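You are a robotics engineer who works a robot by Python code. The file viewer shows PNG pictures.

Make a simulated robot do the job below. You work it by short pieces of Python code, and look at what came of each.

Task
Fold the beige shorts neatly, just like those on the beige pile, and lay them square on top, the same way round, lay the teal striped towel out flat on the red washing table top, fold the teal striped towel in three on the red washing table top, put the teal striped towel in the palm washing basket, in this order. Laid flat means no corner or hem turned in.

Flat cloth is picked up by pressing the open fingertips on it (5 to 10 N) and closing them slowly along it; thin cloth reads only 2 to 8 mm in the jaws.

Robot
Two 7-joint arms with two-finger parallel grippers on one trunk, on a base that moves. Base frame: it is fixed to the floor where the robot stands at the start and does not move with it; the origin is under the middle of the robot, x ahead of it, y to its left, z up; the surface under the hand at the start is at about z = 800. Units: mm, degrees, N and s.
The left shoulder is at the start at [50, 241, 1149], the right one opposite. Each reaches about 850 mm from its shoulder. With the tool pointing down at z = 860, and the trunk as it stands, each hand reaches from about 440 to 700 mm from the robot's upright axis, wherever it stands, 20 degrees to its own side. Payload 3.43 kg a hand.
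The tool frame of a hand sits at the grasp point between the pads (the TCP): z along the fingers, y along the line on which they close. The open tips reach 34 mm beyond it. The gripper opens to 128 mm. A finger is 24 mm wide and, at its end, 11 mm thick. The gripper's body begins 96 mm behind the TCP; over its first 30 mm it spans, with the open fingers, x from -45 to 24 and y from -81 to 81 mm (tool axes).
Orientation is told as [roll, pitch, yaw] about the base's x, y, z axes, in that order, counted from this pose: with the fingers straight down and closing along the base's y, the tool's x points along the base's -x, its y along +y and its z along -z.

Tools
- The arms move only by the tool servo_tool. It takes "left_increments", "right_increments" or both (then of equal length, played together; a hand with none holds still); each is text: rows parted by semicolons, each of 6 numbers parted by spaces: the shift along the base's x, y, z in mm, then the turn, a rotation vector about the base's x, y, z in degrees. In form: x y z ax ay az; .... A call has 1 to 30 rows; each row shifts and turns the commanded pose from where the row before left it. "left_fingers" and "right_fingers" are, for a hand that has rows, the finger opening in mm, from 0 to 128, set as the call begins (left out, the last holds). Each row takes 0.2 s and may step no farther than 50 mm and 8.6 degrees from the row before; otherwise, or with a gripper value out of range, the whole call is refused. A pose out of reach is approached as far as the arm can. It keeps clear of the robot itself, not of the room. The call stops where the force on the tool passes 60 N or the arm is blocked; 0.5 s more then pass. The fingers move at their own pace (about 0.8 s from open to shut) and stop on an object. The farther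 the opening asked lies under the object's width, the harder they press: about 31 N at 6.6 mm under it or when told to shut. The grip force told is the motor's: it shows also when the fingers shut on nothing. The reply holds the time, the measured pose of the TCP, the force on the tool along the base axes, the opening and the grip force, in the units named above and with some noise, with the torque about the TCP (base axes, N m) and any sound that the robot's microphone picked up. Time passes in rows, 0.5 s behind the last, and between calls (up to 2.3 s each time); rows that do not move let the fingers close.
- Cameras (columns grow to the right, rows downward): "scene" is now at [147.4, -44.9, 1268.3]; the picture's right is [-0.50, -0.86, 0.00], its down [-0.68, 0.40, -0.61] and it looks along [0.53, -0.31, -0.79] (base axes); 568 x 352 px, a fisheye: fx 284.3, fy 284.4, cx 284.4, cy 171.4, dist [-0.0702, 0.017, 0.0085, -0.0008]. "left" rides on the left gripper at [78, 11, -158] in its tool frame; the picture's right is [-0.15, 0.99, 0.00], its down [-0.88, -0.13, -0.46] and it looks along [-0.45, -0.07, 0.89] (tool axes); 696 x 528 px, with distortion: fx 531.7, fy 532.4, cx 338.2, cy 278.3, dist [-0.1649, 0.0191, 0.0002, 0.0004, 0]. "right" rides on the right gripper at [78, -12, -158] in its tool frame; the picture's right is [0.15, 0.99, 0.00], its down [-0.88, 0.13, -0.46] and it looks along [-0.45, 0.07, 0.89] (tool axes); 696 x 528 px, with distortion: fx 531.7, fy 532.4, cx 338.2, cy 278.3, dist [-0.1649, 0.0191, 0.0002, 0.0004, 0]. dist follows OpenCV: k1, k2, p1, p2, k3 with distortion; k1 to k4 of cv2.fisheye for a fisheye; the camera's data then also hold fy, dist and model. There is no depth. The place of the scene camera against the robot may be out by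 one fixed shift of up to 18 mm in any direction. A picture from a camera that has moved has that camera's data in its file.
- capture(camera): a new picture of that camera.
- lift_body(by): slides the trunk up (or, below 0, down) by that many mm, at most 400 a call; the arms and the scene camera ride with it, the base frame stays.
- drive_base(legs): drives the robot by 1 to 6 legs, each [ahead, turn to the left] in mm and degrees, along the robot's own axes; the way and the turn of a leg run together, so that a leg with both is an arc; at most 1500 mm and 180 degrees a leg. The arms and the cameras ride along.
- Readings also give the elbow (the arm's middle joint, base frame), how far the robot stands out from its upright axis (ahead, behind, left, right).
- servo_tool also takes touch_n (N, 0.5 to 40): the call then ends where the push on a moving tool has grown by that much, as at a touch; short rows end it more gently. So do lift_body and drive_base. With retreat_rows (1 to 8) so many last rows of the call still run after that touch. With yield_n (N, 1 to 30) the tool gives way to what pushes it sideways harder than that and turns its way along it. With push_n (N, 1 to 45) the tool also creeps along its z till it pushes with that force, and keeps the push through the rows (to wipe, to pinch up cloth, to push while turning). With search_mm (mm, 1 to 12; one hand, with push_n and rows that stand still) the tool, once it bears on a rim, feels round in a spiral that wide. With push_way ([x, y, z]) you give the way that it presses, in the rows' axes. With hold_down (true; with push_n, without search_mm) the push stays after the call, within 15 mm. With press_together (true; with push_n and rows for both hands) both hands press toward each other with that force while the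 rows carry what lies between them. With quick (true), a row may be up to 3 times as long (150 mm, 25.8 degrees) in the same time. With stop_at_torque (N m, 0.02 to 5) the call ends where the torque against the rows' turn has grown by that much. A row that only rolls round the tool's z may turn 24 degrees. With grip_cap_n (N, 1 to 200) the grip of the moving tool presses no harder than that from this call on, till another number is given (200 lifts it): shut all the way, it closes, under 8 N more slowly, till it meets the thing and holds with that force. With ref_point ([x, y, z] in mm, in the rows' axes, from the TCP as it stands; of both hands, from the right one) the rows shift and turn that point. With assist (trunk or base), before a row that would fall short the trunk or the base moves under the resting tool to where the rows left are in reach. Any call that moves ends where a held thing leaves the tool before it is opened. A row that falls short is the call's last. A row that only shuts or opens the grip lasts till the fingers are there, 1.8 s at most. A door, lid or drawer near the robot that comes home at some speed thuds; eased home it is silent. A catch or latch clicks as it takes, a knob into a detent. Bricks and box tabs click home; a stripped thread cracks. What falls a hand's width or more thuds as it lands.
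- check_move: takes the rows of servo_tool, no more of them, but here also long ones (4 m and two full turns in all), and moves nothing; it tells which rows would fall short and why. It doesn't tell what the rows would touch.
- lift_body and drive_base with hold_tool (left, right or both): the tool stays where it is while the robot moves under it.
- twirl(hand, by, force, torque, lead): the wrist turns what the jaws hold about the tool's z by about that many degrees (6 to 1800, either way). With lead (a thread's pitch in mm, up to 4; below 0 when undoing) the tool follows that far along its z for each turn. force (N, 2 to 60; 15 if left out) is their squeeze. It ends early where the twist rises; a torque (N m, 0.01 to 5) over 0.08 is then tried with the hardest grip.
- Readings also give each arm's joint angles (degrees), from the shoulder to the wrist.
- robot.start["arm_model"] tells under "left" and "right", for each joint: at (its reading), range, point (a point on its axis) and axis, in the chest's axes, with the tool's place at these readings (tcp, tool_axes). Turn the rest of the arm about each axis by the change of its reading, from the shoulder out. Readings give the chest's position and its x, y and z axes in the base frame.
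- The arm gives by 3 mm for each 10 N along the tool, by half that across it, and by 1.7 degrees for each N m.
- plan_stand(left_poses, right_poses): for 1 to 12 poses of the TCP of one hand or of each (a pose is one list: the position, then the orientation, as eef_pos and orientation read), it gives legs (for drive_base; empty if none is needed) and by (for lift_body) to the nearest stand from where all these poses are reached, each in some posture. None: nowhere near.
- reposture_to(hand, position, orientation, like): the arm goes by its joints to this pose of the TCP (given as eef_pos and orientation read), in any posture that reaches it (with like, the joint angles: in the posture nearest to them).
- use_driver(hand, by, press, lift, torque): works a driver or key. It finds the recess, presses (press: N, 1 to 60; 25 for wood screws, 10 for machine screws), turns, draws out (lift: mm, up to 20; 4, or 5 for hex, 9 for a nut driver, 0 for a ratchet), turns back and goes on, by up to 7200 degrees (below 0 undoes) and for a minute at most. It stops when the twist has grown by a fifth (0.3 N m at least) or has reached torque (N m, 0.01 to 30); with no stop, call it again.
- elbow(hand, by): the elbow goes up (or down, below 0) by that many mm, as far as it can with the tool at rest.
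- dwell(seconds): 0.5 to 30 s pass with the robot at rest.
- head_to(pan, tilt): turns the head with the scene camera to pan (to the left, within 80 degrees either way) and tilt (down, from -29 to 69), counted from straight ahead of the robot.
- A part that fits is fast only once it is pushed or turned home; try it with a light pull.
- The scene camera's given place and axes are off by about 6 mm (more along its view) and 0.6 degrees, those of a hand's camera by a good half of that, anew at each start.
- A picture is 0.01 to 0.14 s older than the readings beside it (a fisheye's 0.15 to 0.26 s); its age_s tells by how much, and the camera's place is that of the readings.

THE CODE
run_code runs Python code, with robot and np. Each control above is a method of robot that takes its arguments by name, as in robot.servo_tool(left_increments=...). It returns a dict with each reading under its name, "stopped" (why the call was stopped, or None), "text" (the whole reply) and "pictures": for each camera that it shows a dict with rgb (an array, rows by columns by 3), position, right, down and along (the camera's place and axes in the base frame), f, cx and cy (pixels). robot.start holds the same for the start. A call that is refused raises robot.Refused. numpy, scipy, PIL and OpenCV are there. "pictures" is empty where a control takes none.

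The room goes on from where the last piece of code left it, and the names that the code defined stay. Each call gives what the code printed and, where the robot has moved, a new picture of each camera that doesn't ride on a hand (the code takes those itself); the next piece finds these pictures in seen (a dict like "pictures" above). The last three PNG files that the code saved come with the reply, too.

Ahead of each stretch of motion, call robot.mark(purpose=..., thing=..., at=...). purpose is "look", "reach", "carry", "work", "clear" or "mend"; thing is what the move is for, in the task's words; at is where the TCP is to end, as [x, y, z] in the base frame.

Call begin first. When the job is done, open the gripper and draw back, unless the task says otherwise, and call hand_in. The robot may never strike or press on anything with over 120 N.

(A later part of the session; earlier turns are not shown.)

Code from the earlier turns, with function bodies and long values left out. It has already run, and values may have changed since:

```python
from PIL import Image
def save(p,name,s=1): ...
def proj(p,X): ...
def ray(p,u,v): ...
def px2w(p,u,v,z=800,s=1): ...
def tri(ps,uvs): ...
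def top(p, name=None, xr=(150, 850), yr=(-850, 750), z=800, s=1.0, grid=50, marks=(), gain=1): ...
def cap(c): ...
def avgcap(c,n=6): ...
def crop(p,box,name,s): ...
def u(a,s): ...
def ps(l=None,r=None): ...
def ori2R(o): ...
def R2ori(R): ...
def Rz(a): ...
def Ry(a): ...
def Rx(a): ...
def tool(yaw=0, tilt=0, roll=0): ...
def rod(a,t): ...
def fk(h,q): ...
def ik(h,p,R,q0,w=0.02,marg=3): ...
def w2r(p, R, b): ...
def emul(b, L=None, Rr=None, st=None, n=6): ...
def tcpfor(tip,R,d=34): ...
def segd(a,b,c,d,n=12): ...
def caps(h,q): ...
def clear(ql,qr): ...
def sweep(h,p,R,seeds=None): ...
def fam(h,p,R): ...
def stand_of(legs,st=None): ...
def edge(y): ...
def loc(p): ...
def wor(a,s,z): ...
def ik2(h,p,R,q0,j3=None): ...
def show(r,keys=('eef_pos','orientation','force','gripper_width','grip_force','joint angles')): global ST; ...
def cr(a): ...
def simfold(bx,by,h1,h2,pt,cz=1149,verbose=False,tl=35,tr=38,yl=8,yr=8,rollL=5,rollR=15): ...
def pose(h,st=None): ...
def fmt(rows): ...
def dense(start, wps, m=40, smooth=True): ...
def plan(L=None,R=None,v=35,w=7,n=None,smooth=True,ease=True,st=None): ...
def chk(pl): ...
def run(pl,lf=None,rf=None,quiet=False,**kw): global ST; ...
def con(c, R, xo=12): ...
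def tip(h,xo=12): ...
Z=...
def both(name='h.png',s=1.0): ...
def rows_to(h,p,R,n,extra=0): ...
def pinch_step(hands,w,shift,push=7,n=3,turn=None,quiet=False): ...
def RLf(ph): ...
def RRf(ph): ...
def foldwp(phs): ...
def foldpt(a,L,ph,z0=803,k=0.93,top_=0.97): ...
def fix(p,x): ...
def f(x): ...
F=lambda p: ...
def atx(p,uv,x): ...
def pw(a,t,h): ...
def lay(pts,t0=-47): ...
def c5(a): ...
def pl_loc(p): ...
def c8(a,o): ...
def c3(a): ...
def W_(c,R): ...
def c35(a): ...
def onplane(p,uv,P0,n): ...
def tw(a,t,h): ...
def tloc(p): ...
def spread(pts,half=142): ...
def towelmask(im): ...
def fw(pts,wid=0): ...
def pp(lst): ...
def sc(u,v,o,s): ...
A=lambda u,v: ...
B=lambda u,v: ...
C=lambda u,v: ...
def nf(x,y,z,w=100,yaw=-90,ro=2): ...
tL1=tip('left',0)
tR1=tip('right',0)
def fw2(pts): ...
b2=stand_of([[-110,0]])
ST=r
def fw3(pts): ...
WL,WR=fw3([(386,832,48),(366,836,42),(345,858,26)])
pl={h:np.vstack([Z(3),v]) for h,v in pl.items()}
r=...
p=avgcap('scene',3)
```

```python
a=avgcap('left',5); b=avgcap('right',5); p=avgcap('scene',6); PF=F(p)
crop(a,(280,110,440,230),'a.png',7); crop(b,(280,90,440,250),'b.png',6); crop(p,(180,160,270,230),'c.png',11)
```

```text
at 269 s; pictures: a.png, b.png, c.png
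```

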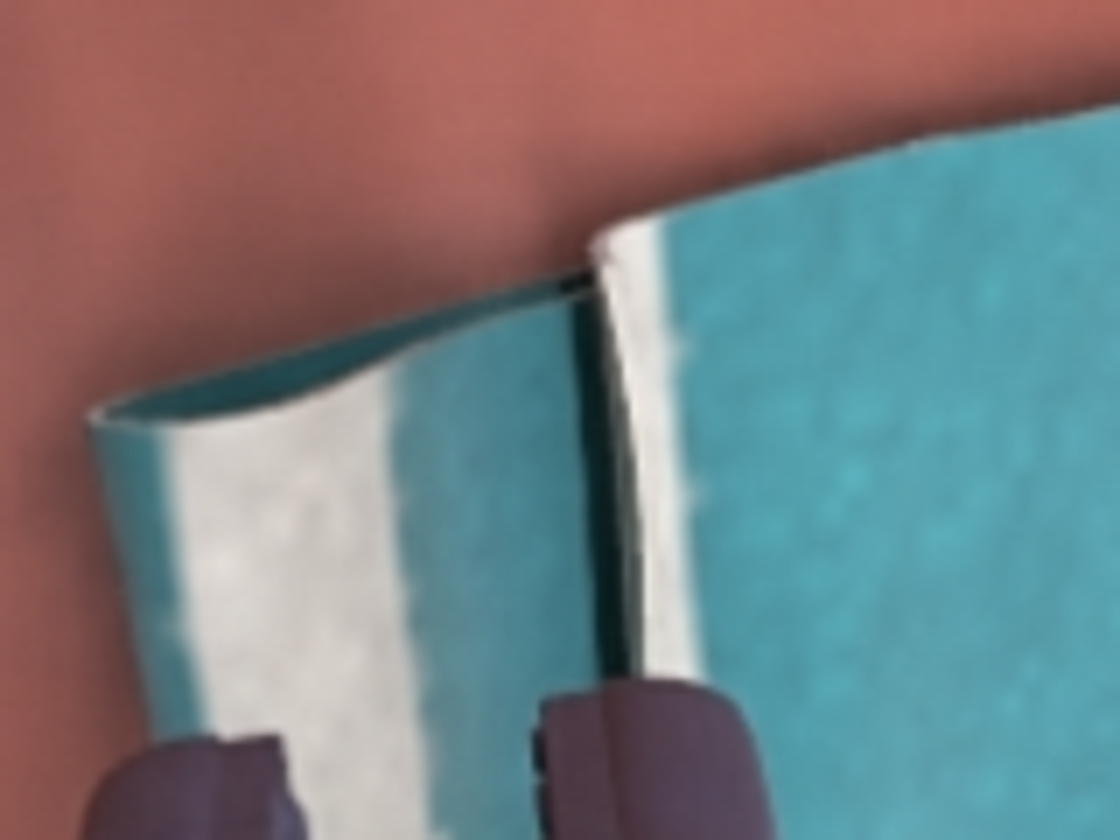

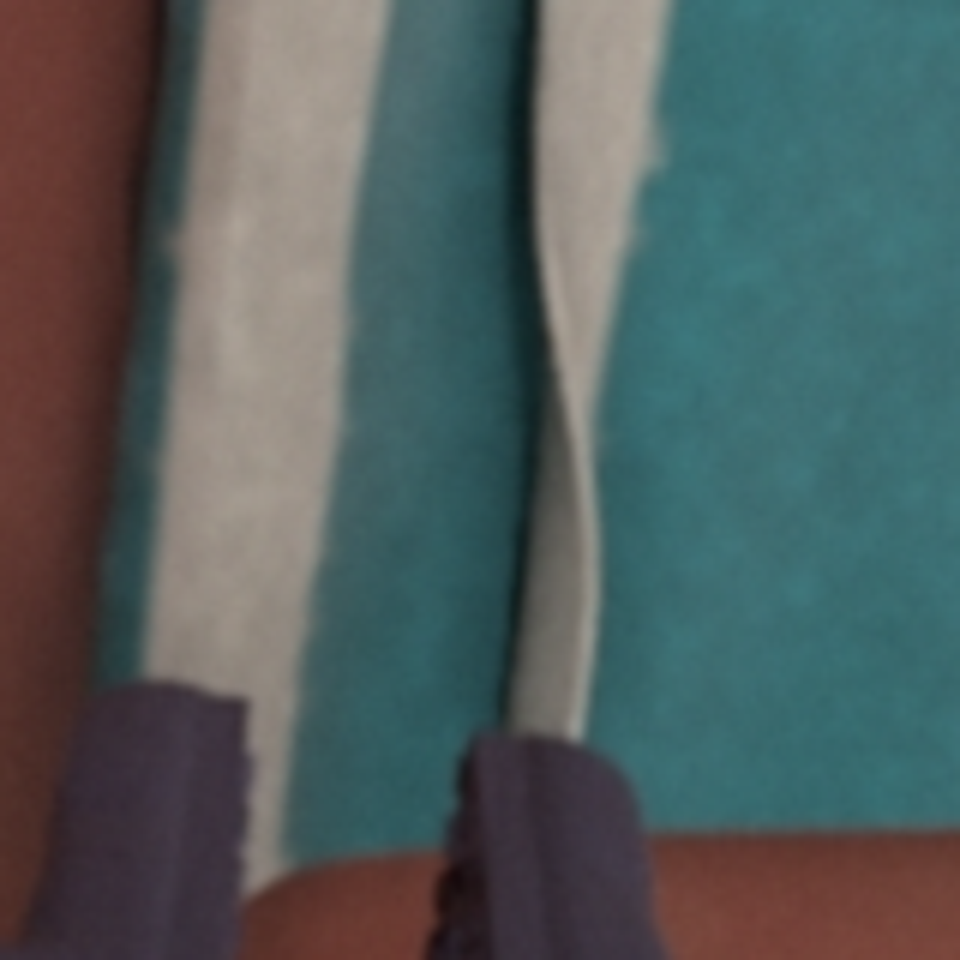

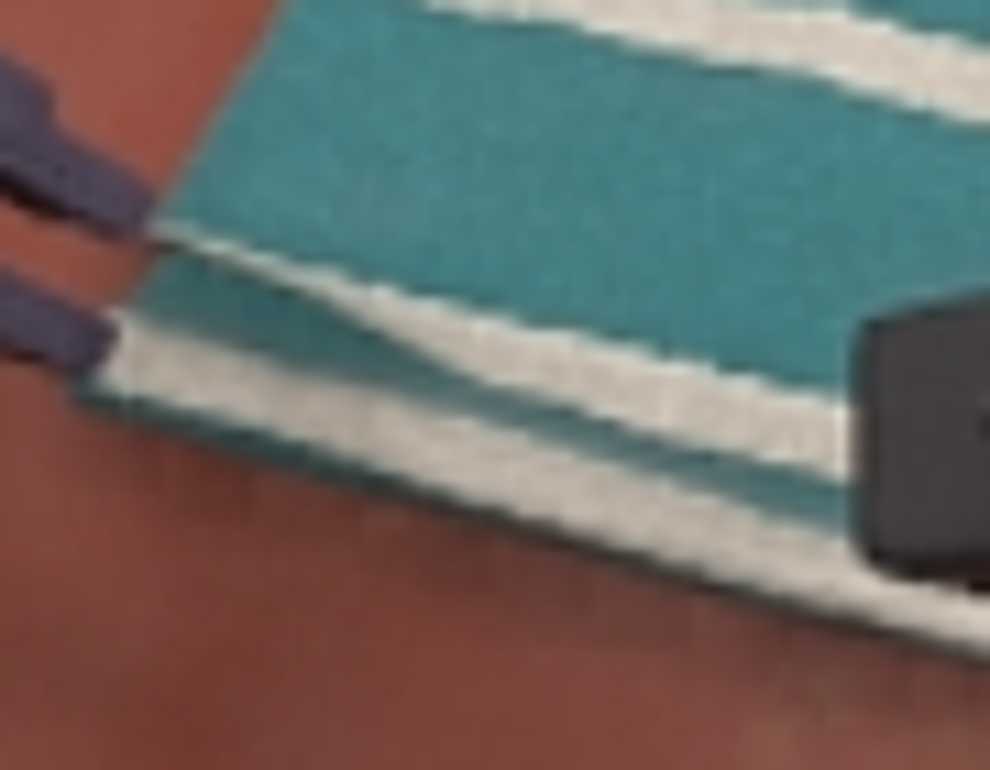

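```python
def ff(x,y,z,w=90,yaw=-91.3,ro=-2):
    R=tool(yaw,0,ro); yy=R[:,1]*np.sign(R[0,1])
    return W_(np.array([x,y,z])-yy*w/2,R)
robot.mark(purpose='work',thing='teal striped towel',at=[335,-262,842])
WL=[ff(415,-116,848,ro=8),ff(420,-120,822),ff(405,-120,809),ff(383,-120,806.5),ff(380,-120,805)]
WR=[ff(410,-404,848,ro=8),ff(415,-408,822),ff(400,-408,809),ff(378,-408,806.5),ff(375,-408,805)]
pl=plan(L=WL,R=WR,v=11,w=5)
if chk(pl):
    r=run(pl,lf=90,rf=90)
    a,b=both('h0.png')
    robot.mark(purpose='clear',thing='teal striped towel',at=[385,-262,885])
    R=tool(-91.3,0,0)
    pl=plan(L=[ff(381,-120,830),W_([385,-119,852],R)],R=[ff(376,-408,830),W_([380,-407,852],R)],v=16,w=5)
    r=run(pl)
    a,b=both(); p=avgcap('scene',3)
    top(F(p),'t.png',xr=(280,620),yr=(-520,-20),s=2,z=802)
```

```text
check: 12 rows: every row is in reach
t 271.9 stopped: None base [-57.4, -382.5, 2.4] chest [-59.8, -384.6, 1147.6]
  left eef_pos=[335.8, -120.0, 840.3] orientation=[-1.9, 0.2, -91.5] force=[1.2, 2.0, 0.9] gripper_width=90.2 grip_force=0.2 joint angles=[89.2, 55.1, -102.6, 112.6, 85.9, -79.3, -36.1]
  right eef_pos=[331.2, -406.8, 840.1] orientation=[-2.0, -0.4, -91.5] force=[0.4, 0.5, 1.3] gripper_width=90.5 grip_force=0.4 joint angles=[85.3, 20.5, -97.8, 103.4, -94.5, 82.3, -2.6]
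   ["left joints allow a turn about the tool's z of: [130.0, -210.0]", "right joints allow a turn about the tool's z of: [170.0, -170.0]", 'stops so far: 3']
t 273.7 stopped: None base [-57.4, -382.5, 2.4] chest [-59.9, -384.5, 1150.7]
  left eef_pos=[385.6, -118.6, 886.3] orientation=[-0.4, 0.0, -91.5] force=[-0.4, 1.3, -1.6] gripper_width=90.2 grip_force=0.1 joint angles=[93.1, 51.0, -99.1, 103.4, 90.6, -83.3, -41.7]
  right eef_pos=[380.0, -407.0, 886.0] orientation=[-0.3, 0.1, -91.1] force=[-1.0, 0.6, -0.7] gripper_width=90.5 grip_force=0.1 joint angles=[89.2, 19.8, -94.2, 95.9, -90.9, 85.6, -10.3]
   ["left joints allow a turn about the tool's z of: [130.0, -210.0]", "right joints allow a turn about the tool's z of: [180.0, -160.0]", 'stops so far: 3']
at 274 s; pictures: scene, h0.png, h.png, t.png
```

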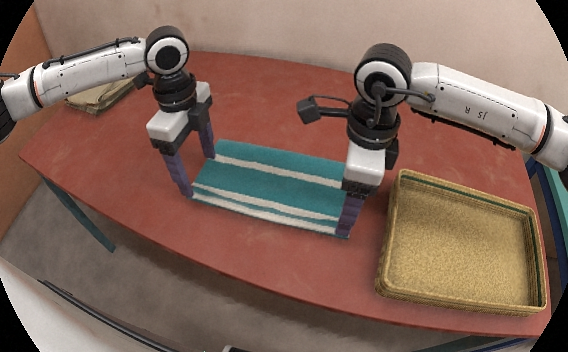

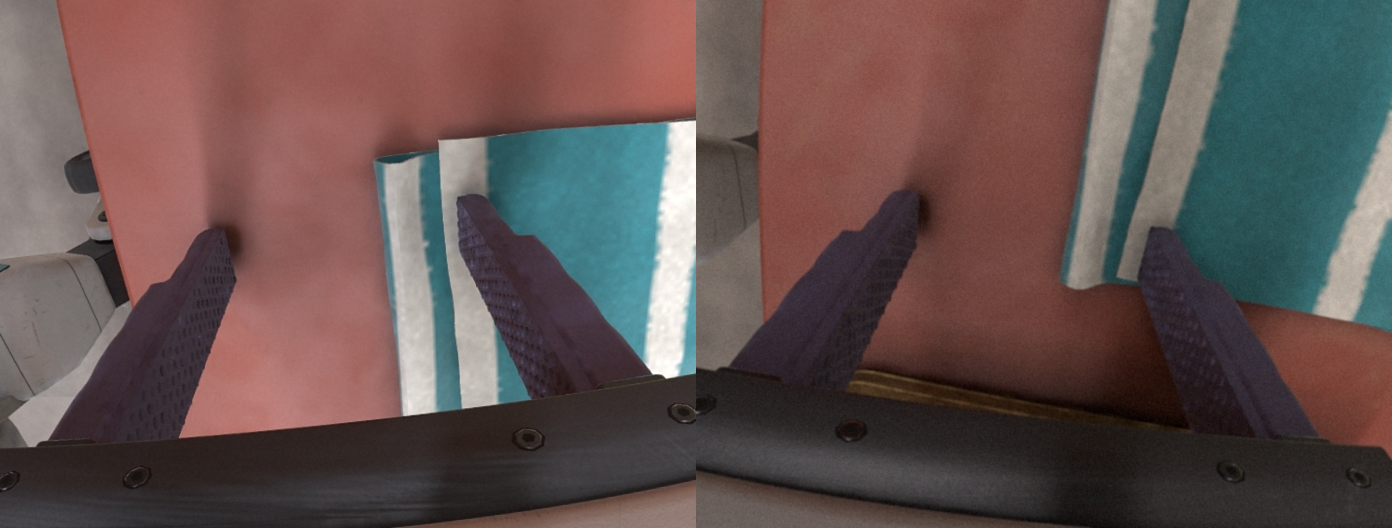

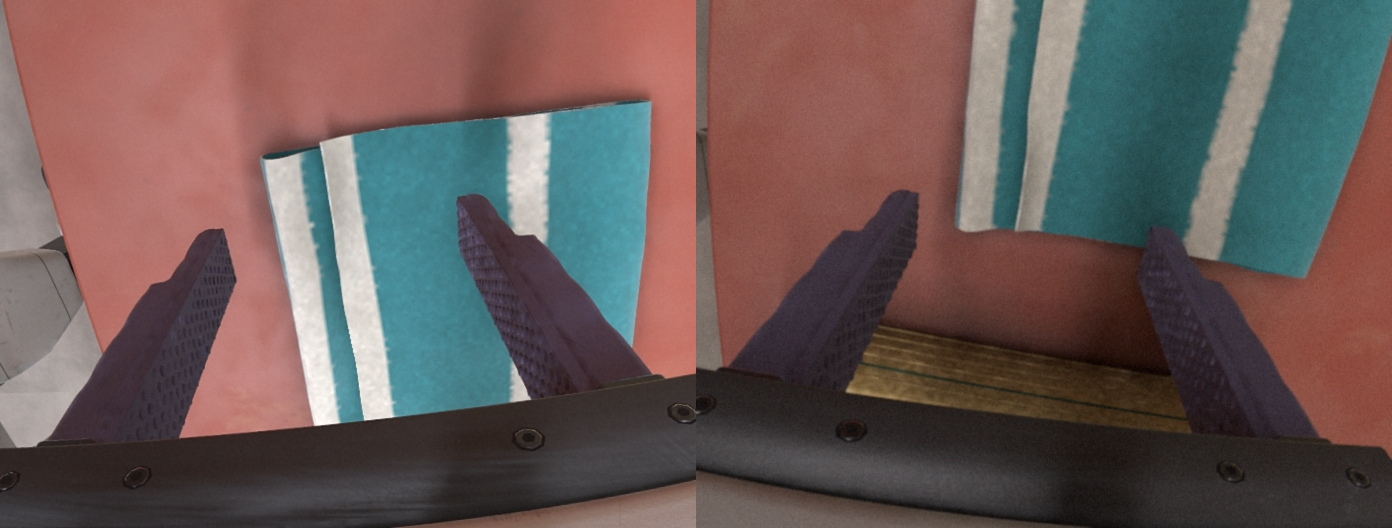

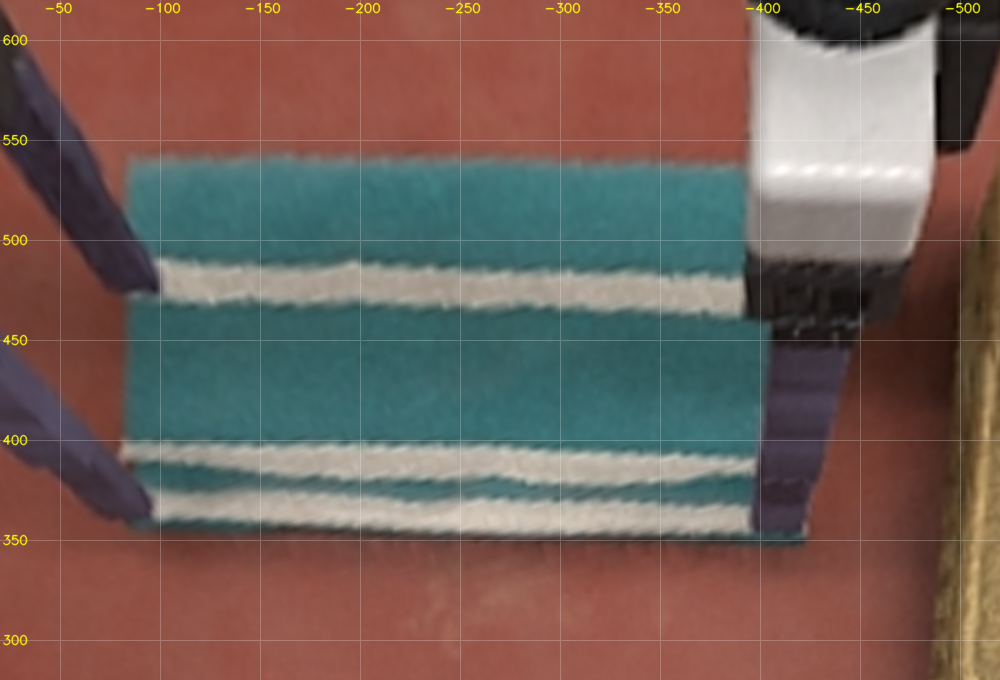

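```python
P1=F(avgcap('scene',6)); aL=avgcap('left',3); bR=avgcap('right',3)
robot.mark(purpose='look',thing='palm washing basket',at=list(map(float,ST['right_eef_pos'])))
r=robot.head_to(pan=-25,tilt=50); ST=r
r=robot.dwell(seconds=1.5); ST=r; show(r)
P2=F(avgcap('scene',6))
print(P1['position'],P2['position'])
crop(P1,(360,150,568,330),'a.png',5); crop(P2,(0,0,568,352),'b.png',2.2)
top(aL,'c.png',xr=(320,560),yr=(-200,-60),s=3,grid=20,z=808); top(bR,'d.png',xr=(320,560),yr=(-460,-320),s=3,grid=20,z=808,gain=1.3)
Image.fromarray(np.hstack([np.array(Image.open('c.png')),np.array(Image.open('d.png'))])).save('e.png')
for n in ('a.png','b.png','e.png'): Image.open(n).copy().save(n)
```

```text
t 276.6 stopped: None base [-57.4, -382.5, 2.4] chest [-59.8, -384.6, 1150.7]
  left eef_pos=[385.6, -118.7, 886.3] orientation=[-0.4, 0.0, -91.5] force=[-0.5, 1.4, -1.6] gripper_width=90.2 grip_force=0.0 joint angles=[93.1, 51.0, -99.1, 103.5, 90.6, -83.3, -41.7]
  right eef_pos=[380.1, -407.1, 886.0] orientation=[-0.2, 0.1, -91.1] force=[-0.9, 0.5, -0.8] gripper_width=90.5 grip_force=0.1 joint angles=[89.2, 19.8, -94.2, 95.9, -91.0, 85.6, -10.2]
   ['stops so far: 3']
[  95.95426005 -363.11769427 1272.32502247] [  89.74836892 -418.57424292 1272.22590106]
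at 277 s; pictures: scene, a.png, b.png, e.png
```

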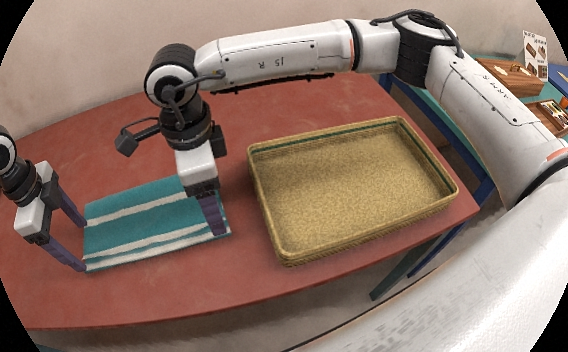

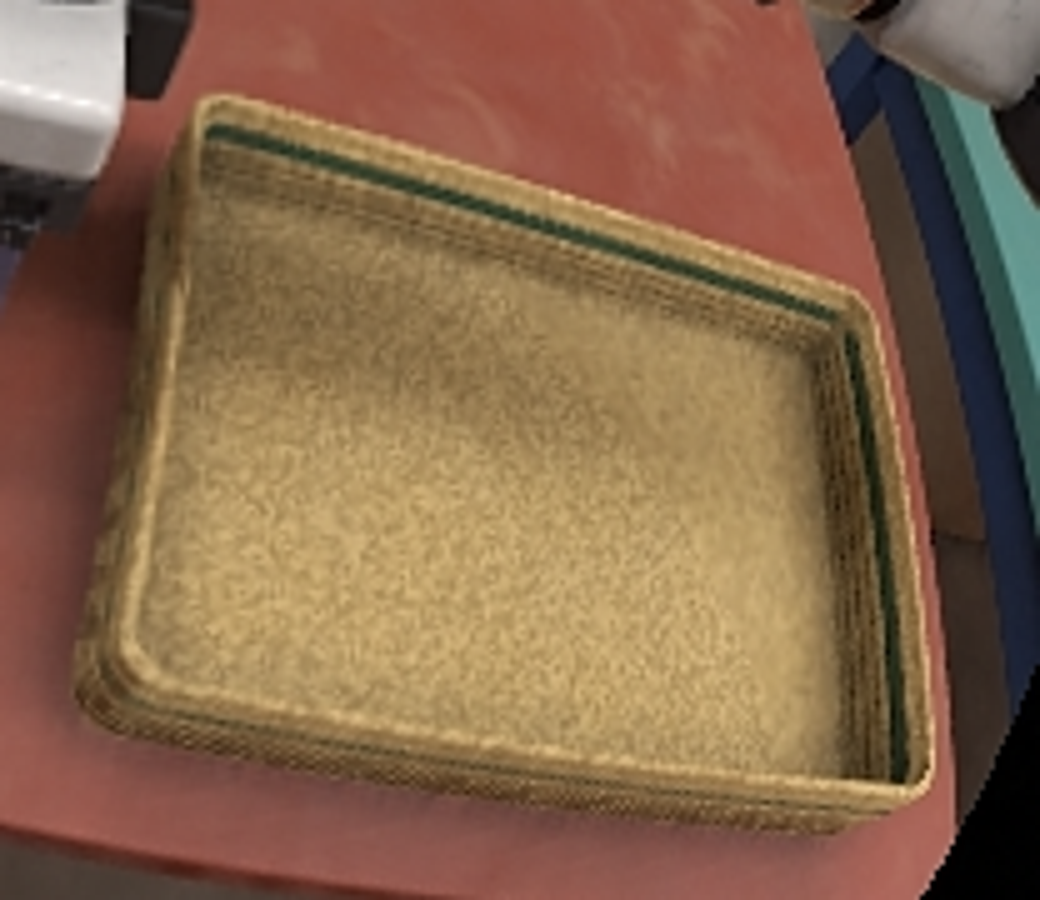

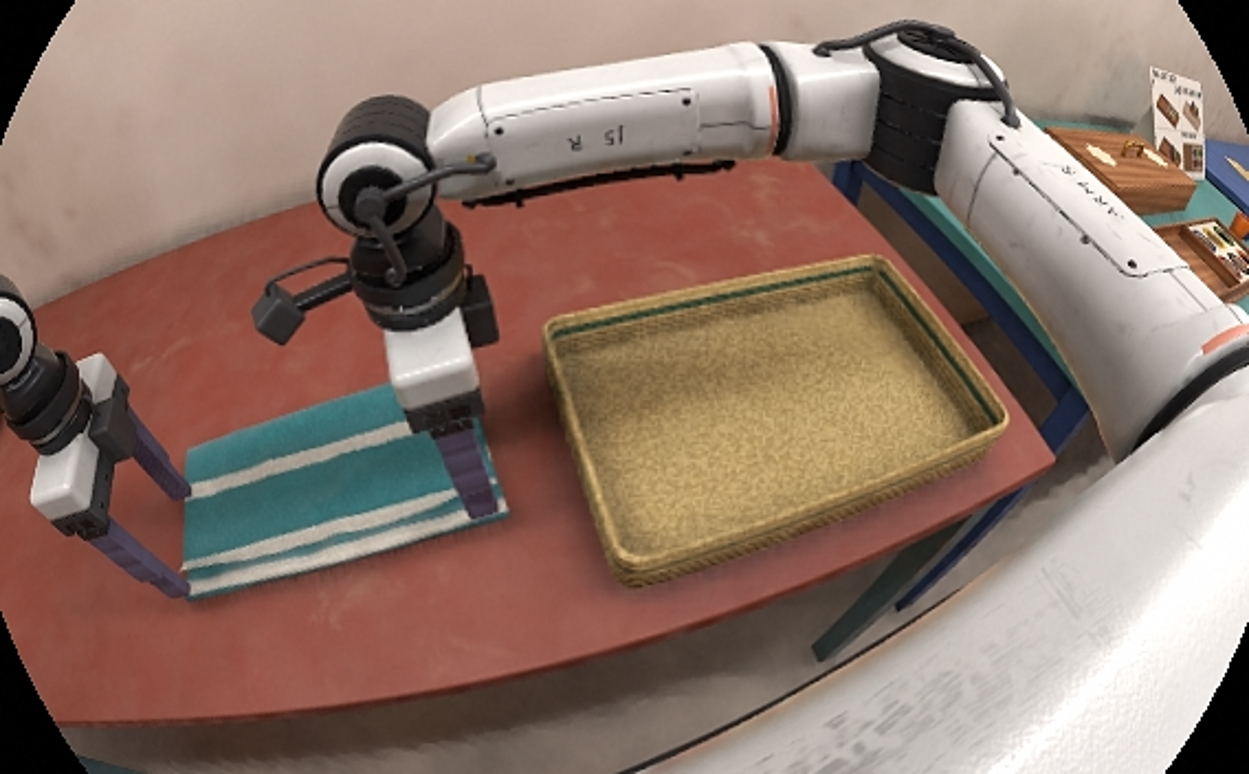

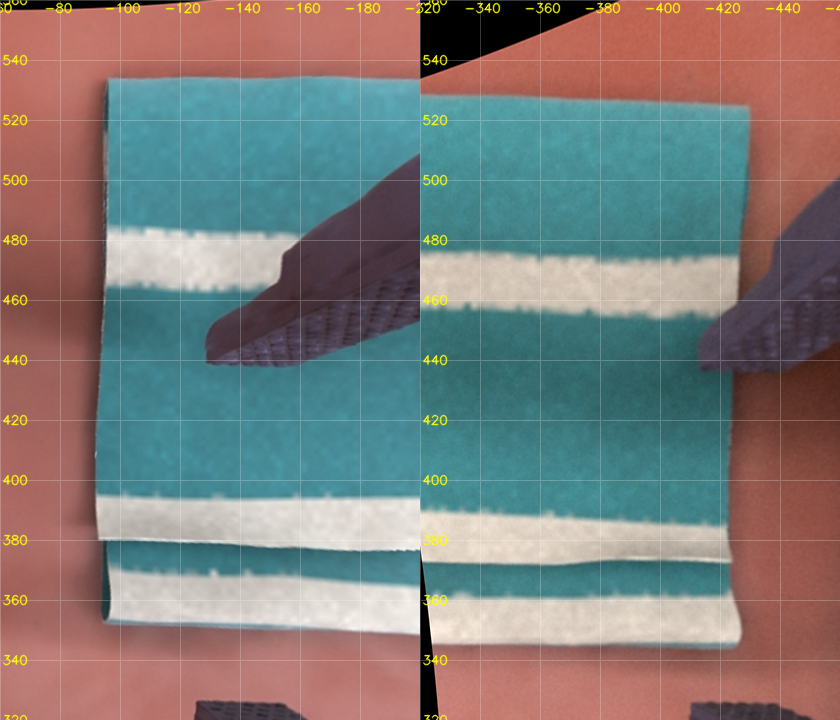

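```python
top(P2,'a.png',xr=(180,580),yr=(-960,-440),s=2,z=858,grid=20); top(P2,'b.png',xr=(180,580),yr=(-960,-440),s=2,z=803,grid=20)
print(tri([P1,P2],[sc(200,100,(360,150),5),sc(546,320,(0,0),2.2)]), tri([P1,P2],[sc(862,292,(360,150),5),sc(880,256,(0,0),2.2)]), tri([P1,P2],[sc(928,785,(360,150),5),sc(1007,425,(0,0),2.2)]))
top(bR,'c.png',xr=(180,580),yr=(-660,-440),s=2,z=803,grid=20,gain=1.6)
```

```text
(array([ 516.4, -513.1,  841.5]), [2.8, 2.8]) (array([ 471.9, -897.7,  855. ]), [2.2, 2.2]) (array([ 201.7, -809.2,  912.1]), [2.1, 2.1])
at 277 s; pictures: a.png, b.png, c.png
```

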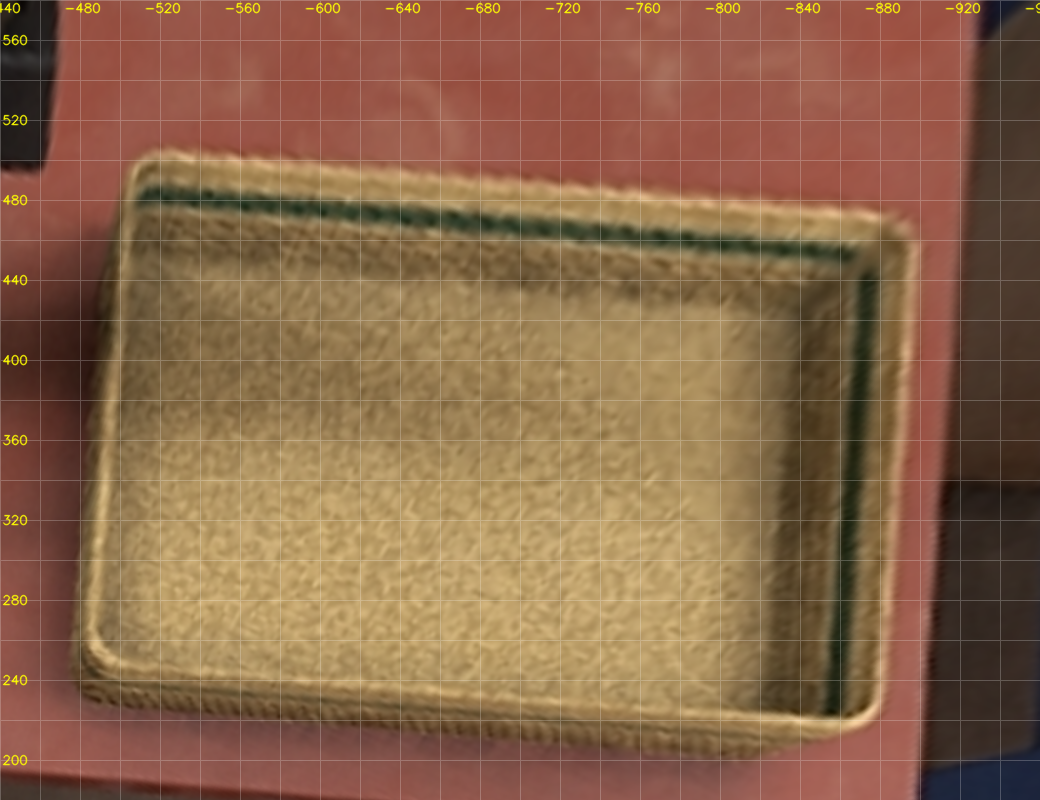

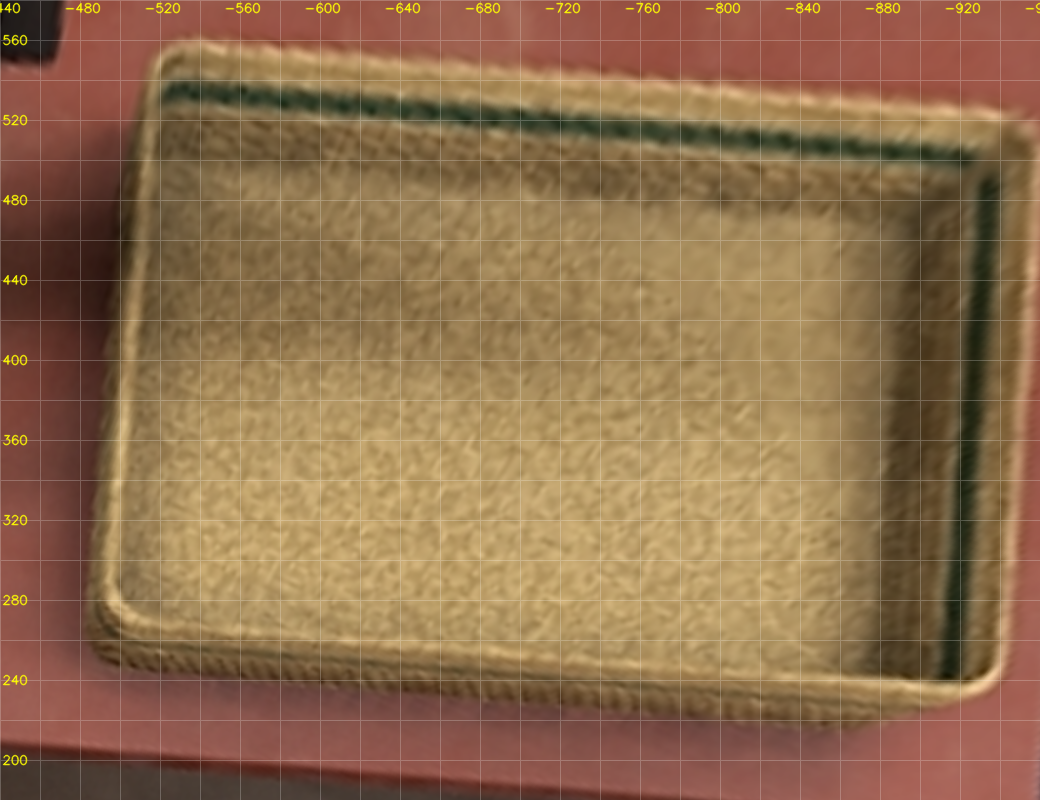

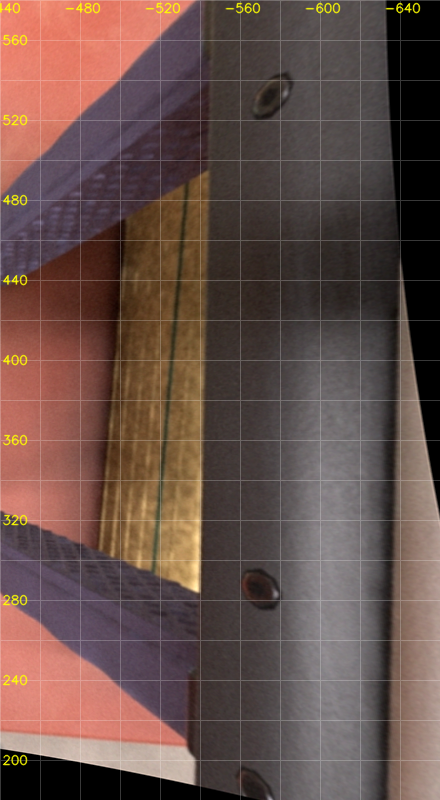

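```python
ub=np.array([np.cos(np.radians(-4.5)),np.sin(np.radians(-4.5)),0]); vb=np.array([-ub[1],ub[0],0]); CB=np.array([364,-693,0.])
def bw(pts,half=130):
    WL=[];WR=[]
    for d,z,ro in pts:
        R=tool(-94.5,0,ro); WL.append(W_(CB+d*ub+half*vb+[0,0,z],R)); WR.append(W_(CB+d*ub-half*vb+[0,0,z],R))
    return WL,WR
WL,WR=bw([(60,990,0),(80,920,0),(30,860,0),(-10,812,0),(-35,812,0),(-40,960,0)])
for hd in (-15,-20,-25):
    print(hd,emul((-59.5,-383.5,hd,1147),WL,WR))
R=tool(-91.3,0,0)
pl=plan(L=[W_([408,-129,835],R),W_([410,-130,812],R)],R=[W_([402,-391,835],R),W_([404,-390,812],R)],v=14,w=5)
robot.mark(purpose='reach',thing='teal striped towel',at=[407,-260,838])
if chk(pl):
    r=run(pl,lf=44,rf=44,quiet=True)
    r=run({'left':Z(7),'right':Z(7)},push_n=8,push_way=[0,0,-1])
    print(tip('left',0),tip('right',0))
    r=pinch_step(['left','right'],24,9,push=8,n=2,quiet=True)
    a,b=both('h0.png')
    r=pinch_step(['left','right'],0,8,push=8,n=3)
    a,b=both(); print(tip('left',0),tip('right',0))
```

```text
-15 every row is in reach
-20 every row is in reach
-25 every row is in reach
check: 6 rows: every row is in reach
t 279.8 stopped: None base [-57.4, -382.5, 2.4] chest [-60.7, -384.8, 1150.8]
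  left eef_pos=[409.0, -130.2, 837.2] orientation=[0.2, -0.1, -91.0] force=[-0.4, 0.9, 6.8] gripper_width=44.5 grip_force=0.2 joint angles=[87.1, 45.8, -100.1, 96.3, 86.5, -78.0, -42.4]
  right eef_pos=[404.1, -390.1, 836.9] orientation=[0.1, -0.2, -91.2] force=[0.0, 0.0, 8.4] gripper_width=44.5 grip_force=0.4 joint angles=[84.5, 14.7, -97.0, 86.0, -94.9, 81.5, -14.2]
   ["left joints allow a turn about the tool's z of: [130.0, -210.0]", "right joints allow a turn about the tool's z of: [190.0, -150.0]", 'stops so far: 3']
[ 409.1 -130.3  803.2] [ 404.2 -390.2  802.9]
t 282.2 stopped: None base [-57.4, -382.5, 2.4] chest [-61.1, -384.9, 1150.7]
  left eef_pos=[426.1, -130.9, 837.1] orientation=[0.2, -0.1, -91.0] force=[-2.3, 1.2, 7.4] gripper_width=9.4 grip_force=31.5 joint angles=[86.7, 43.5, -99.5, 91.7, 87.2, -78.2, -44.8]
  right eef_pos=[420.3, -389.7, 836.8] orientation=[0.3, 0.0, -91.2] force=[-2.3, -0.7, 9.2] gripper_width=9.4 grip_force=30.6 joint angles=[84.4, 13.6, -96.7, 81.9, -94.5, 81.3, -17.3]
   ["left joints allow a turn about the tool's z of: [120.0, -210.0]", "right joints allow a turn about the tool's z of: [190.0, -150.0]", 'stops so far: 3']
[ 426.2 -131.   803.1] [ 420.5 -389.7  802.8]
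at 282 s; pictures: scene, h0.png, h.png
```

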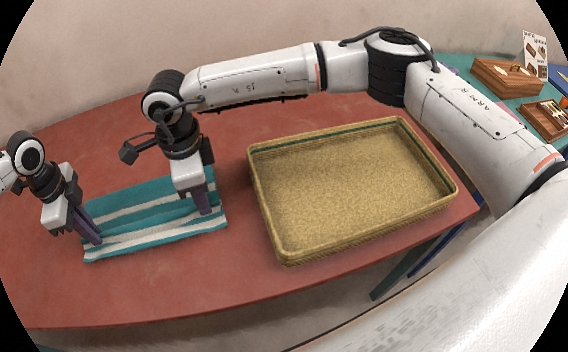

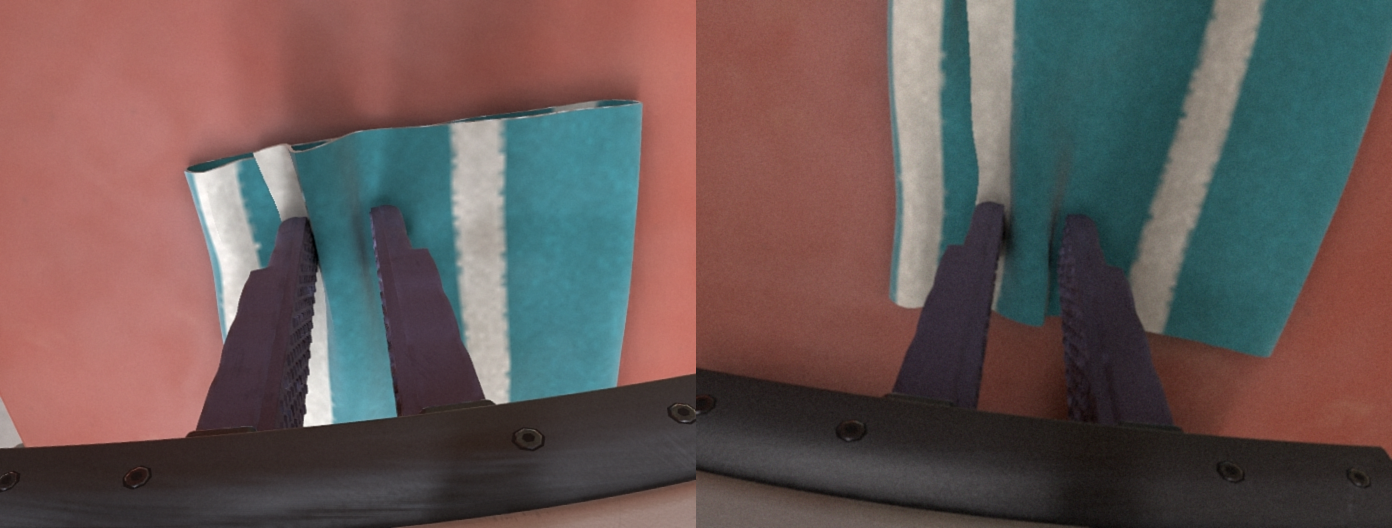

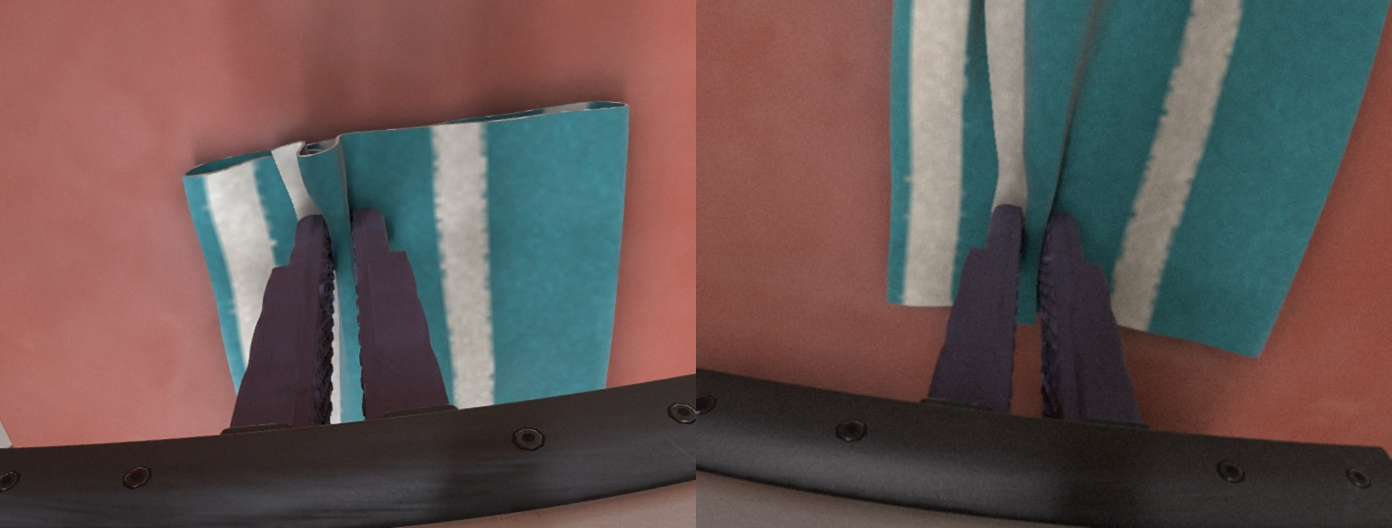

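```python
tL2=tip('left',0); tR2=tip('right',0); R=tool(-91.3,0,0)
pts=[(6,25),(30,75),(45,125),(40,185)]
pl=plan(L=[W_(tL2+[d,0,h],R) for d,h in pts],R=[W_(tR2+[d,0,h],R) for d,h in pts],v=22,w=5)
robot.mark(purpose='carry',thing='teal striped towel',at=[354,-692,846])
if chk(pl):
    r=run(pl)
    a,b=both(); p=avgcap('scene',3); crop(p,(0,0,568,352),'s.png',2.2); print(tip('left',0),tip('right',0))
```

```text
check: 10 rows: every row is in reach
t 284.8 stopped: None base [-57.4, -382.5, 2.4] chest [-59.7, -384.6, 1146.2]
  left eef_pos=[466.7, -130.2, 1018.1] orientation=[0.2, -0.1, -91.5] force=[0.5, 0.4, -1.2] gripper_width=9.1 grip_force=30.5 joint angles=[103.3, 37.3, -91.2, 78.4, 98.9, -98.6, -52.4]
  right eef_pos=[461.0, -390.2, 1017.0] orientation=[-0.4, -0.2, -91.7] force=[-0.7, 0.7, -0.9] gripper_width=3.4 grip_force=31.2 joint angles=[100.6, 9.4, -86.4, 67.8, -81.9, 99.2, -26.5]
   ["left joints allow a turn about the tool's z of: [120.0, -240.0]", "right joints allow a turn about the tool's z of: [200.0, -140.0]", 'stops so far: 3']
[ 466.8 -130.3  984.1] [ 460.8 -390.3  983. ]
at 285 s; pictures: scene, h.png, s.png
```

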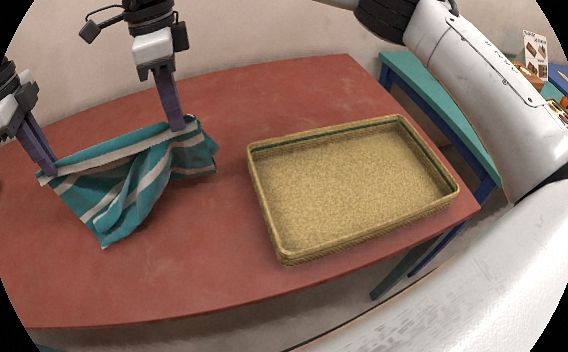

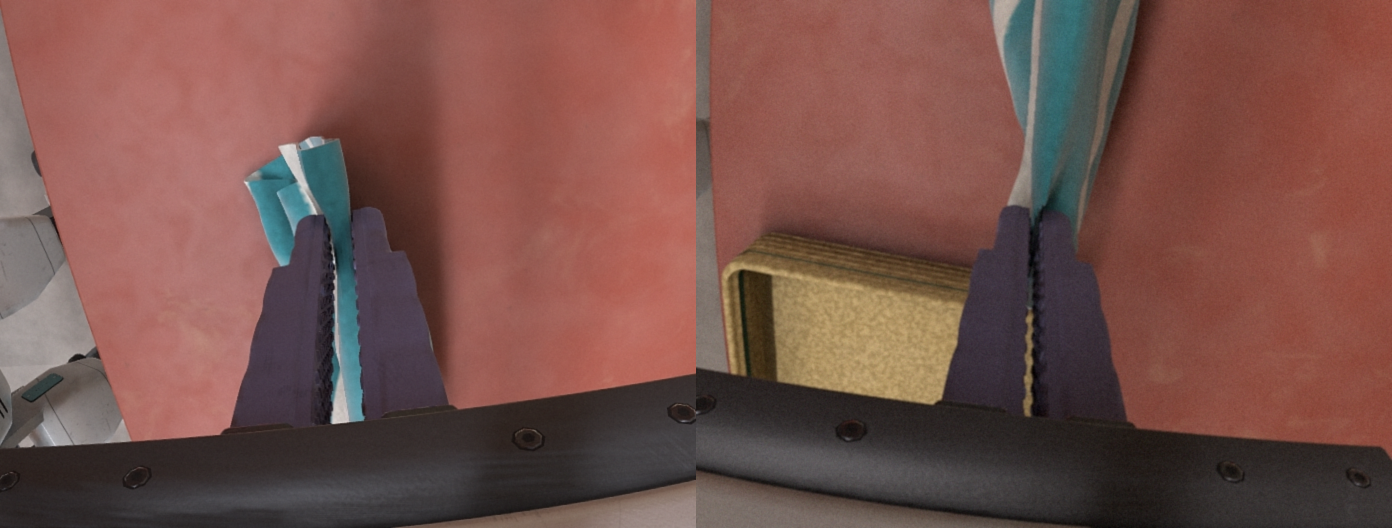

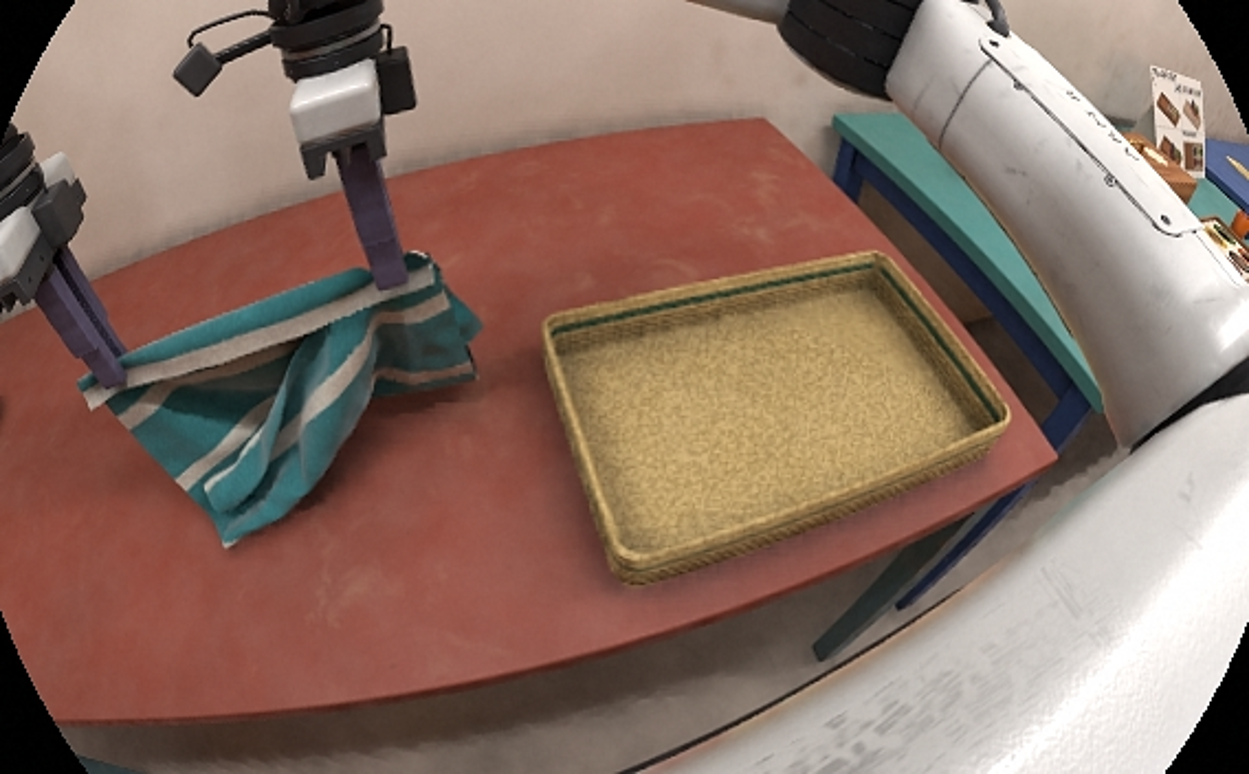

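```python
p=avgcap('scene',6); a=avgcap('left',4); b=avgcap('right',4)
crop(p,(10,90,240,270),'c.png',5.4); crop(a,(220,110,420,310),'a.png',4); crop(b,(260,0,480,300),'b.png',3.2)
print(ST['text'])
```

```text
time_s: 284.8
left_eef_pos: [466.7, -130.2, 1018.1]
left_orientation: [0.2, -0.1, -91.5]
left_force: [0.5, 0.4, -1.2]
left_moment: [-0.17, 0.14, -0.14]
left_gripper_width: 9.1
left_grip_force: 30.5
left_joint angles: [103.3, 37.3, -91.2, 78.4, 98.9, -98.6, -52.4]
left_elbow: [224.0, 41.0, 1205.0]
right_eef_pos: [461.0, -390.2, 1017.0]
right_orientation: [-0.4, -0.2, -91.7]
right_force: [-0.7, 0.7, -0.9]
right_moment: [0.08, -0.15, -0.04]
right_gripper_width: 3.4
right_grip_force: 31.2
right_joint angles: [100.6, 9.4, -86.4, 67.8, -81.9, 99.2, -26.5]
right_elbow: [305.0, -641.0, 1204.0]
left joints allow a turn about the tool's z of: [120.0, -240.0]
right joints allow a turn about the tool's z of: [200.0, -140.0]
trunk travel left (down, up): [-318.0, 83.0]
robot x, y, heading: [-57.4, -382.5, 2.4]
stands out: [600.0, 280.0, 480.0, 340.0]
chest position: [-59.7, -384.6, 1146.2]
chest axes: [[0.9991, 0.0435, -0.0001], [-0.0435, 0.9991, 0.0], [0.0001, 0.0, 1.0]]
head pan, tilt: [-25.0, 50.1]
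stops so far: 3
at 285 s; pictures: c.png, a.png, b.png
```

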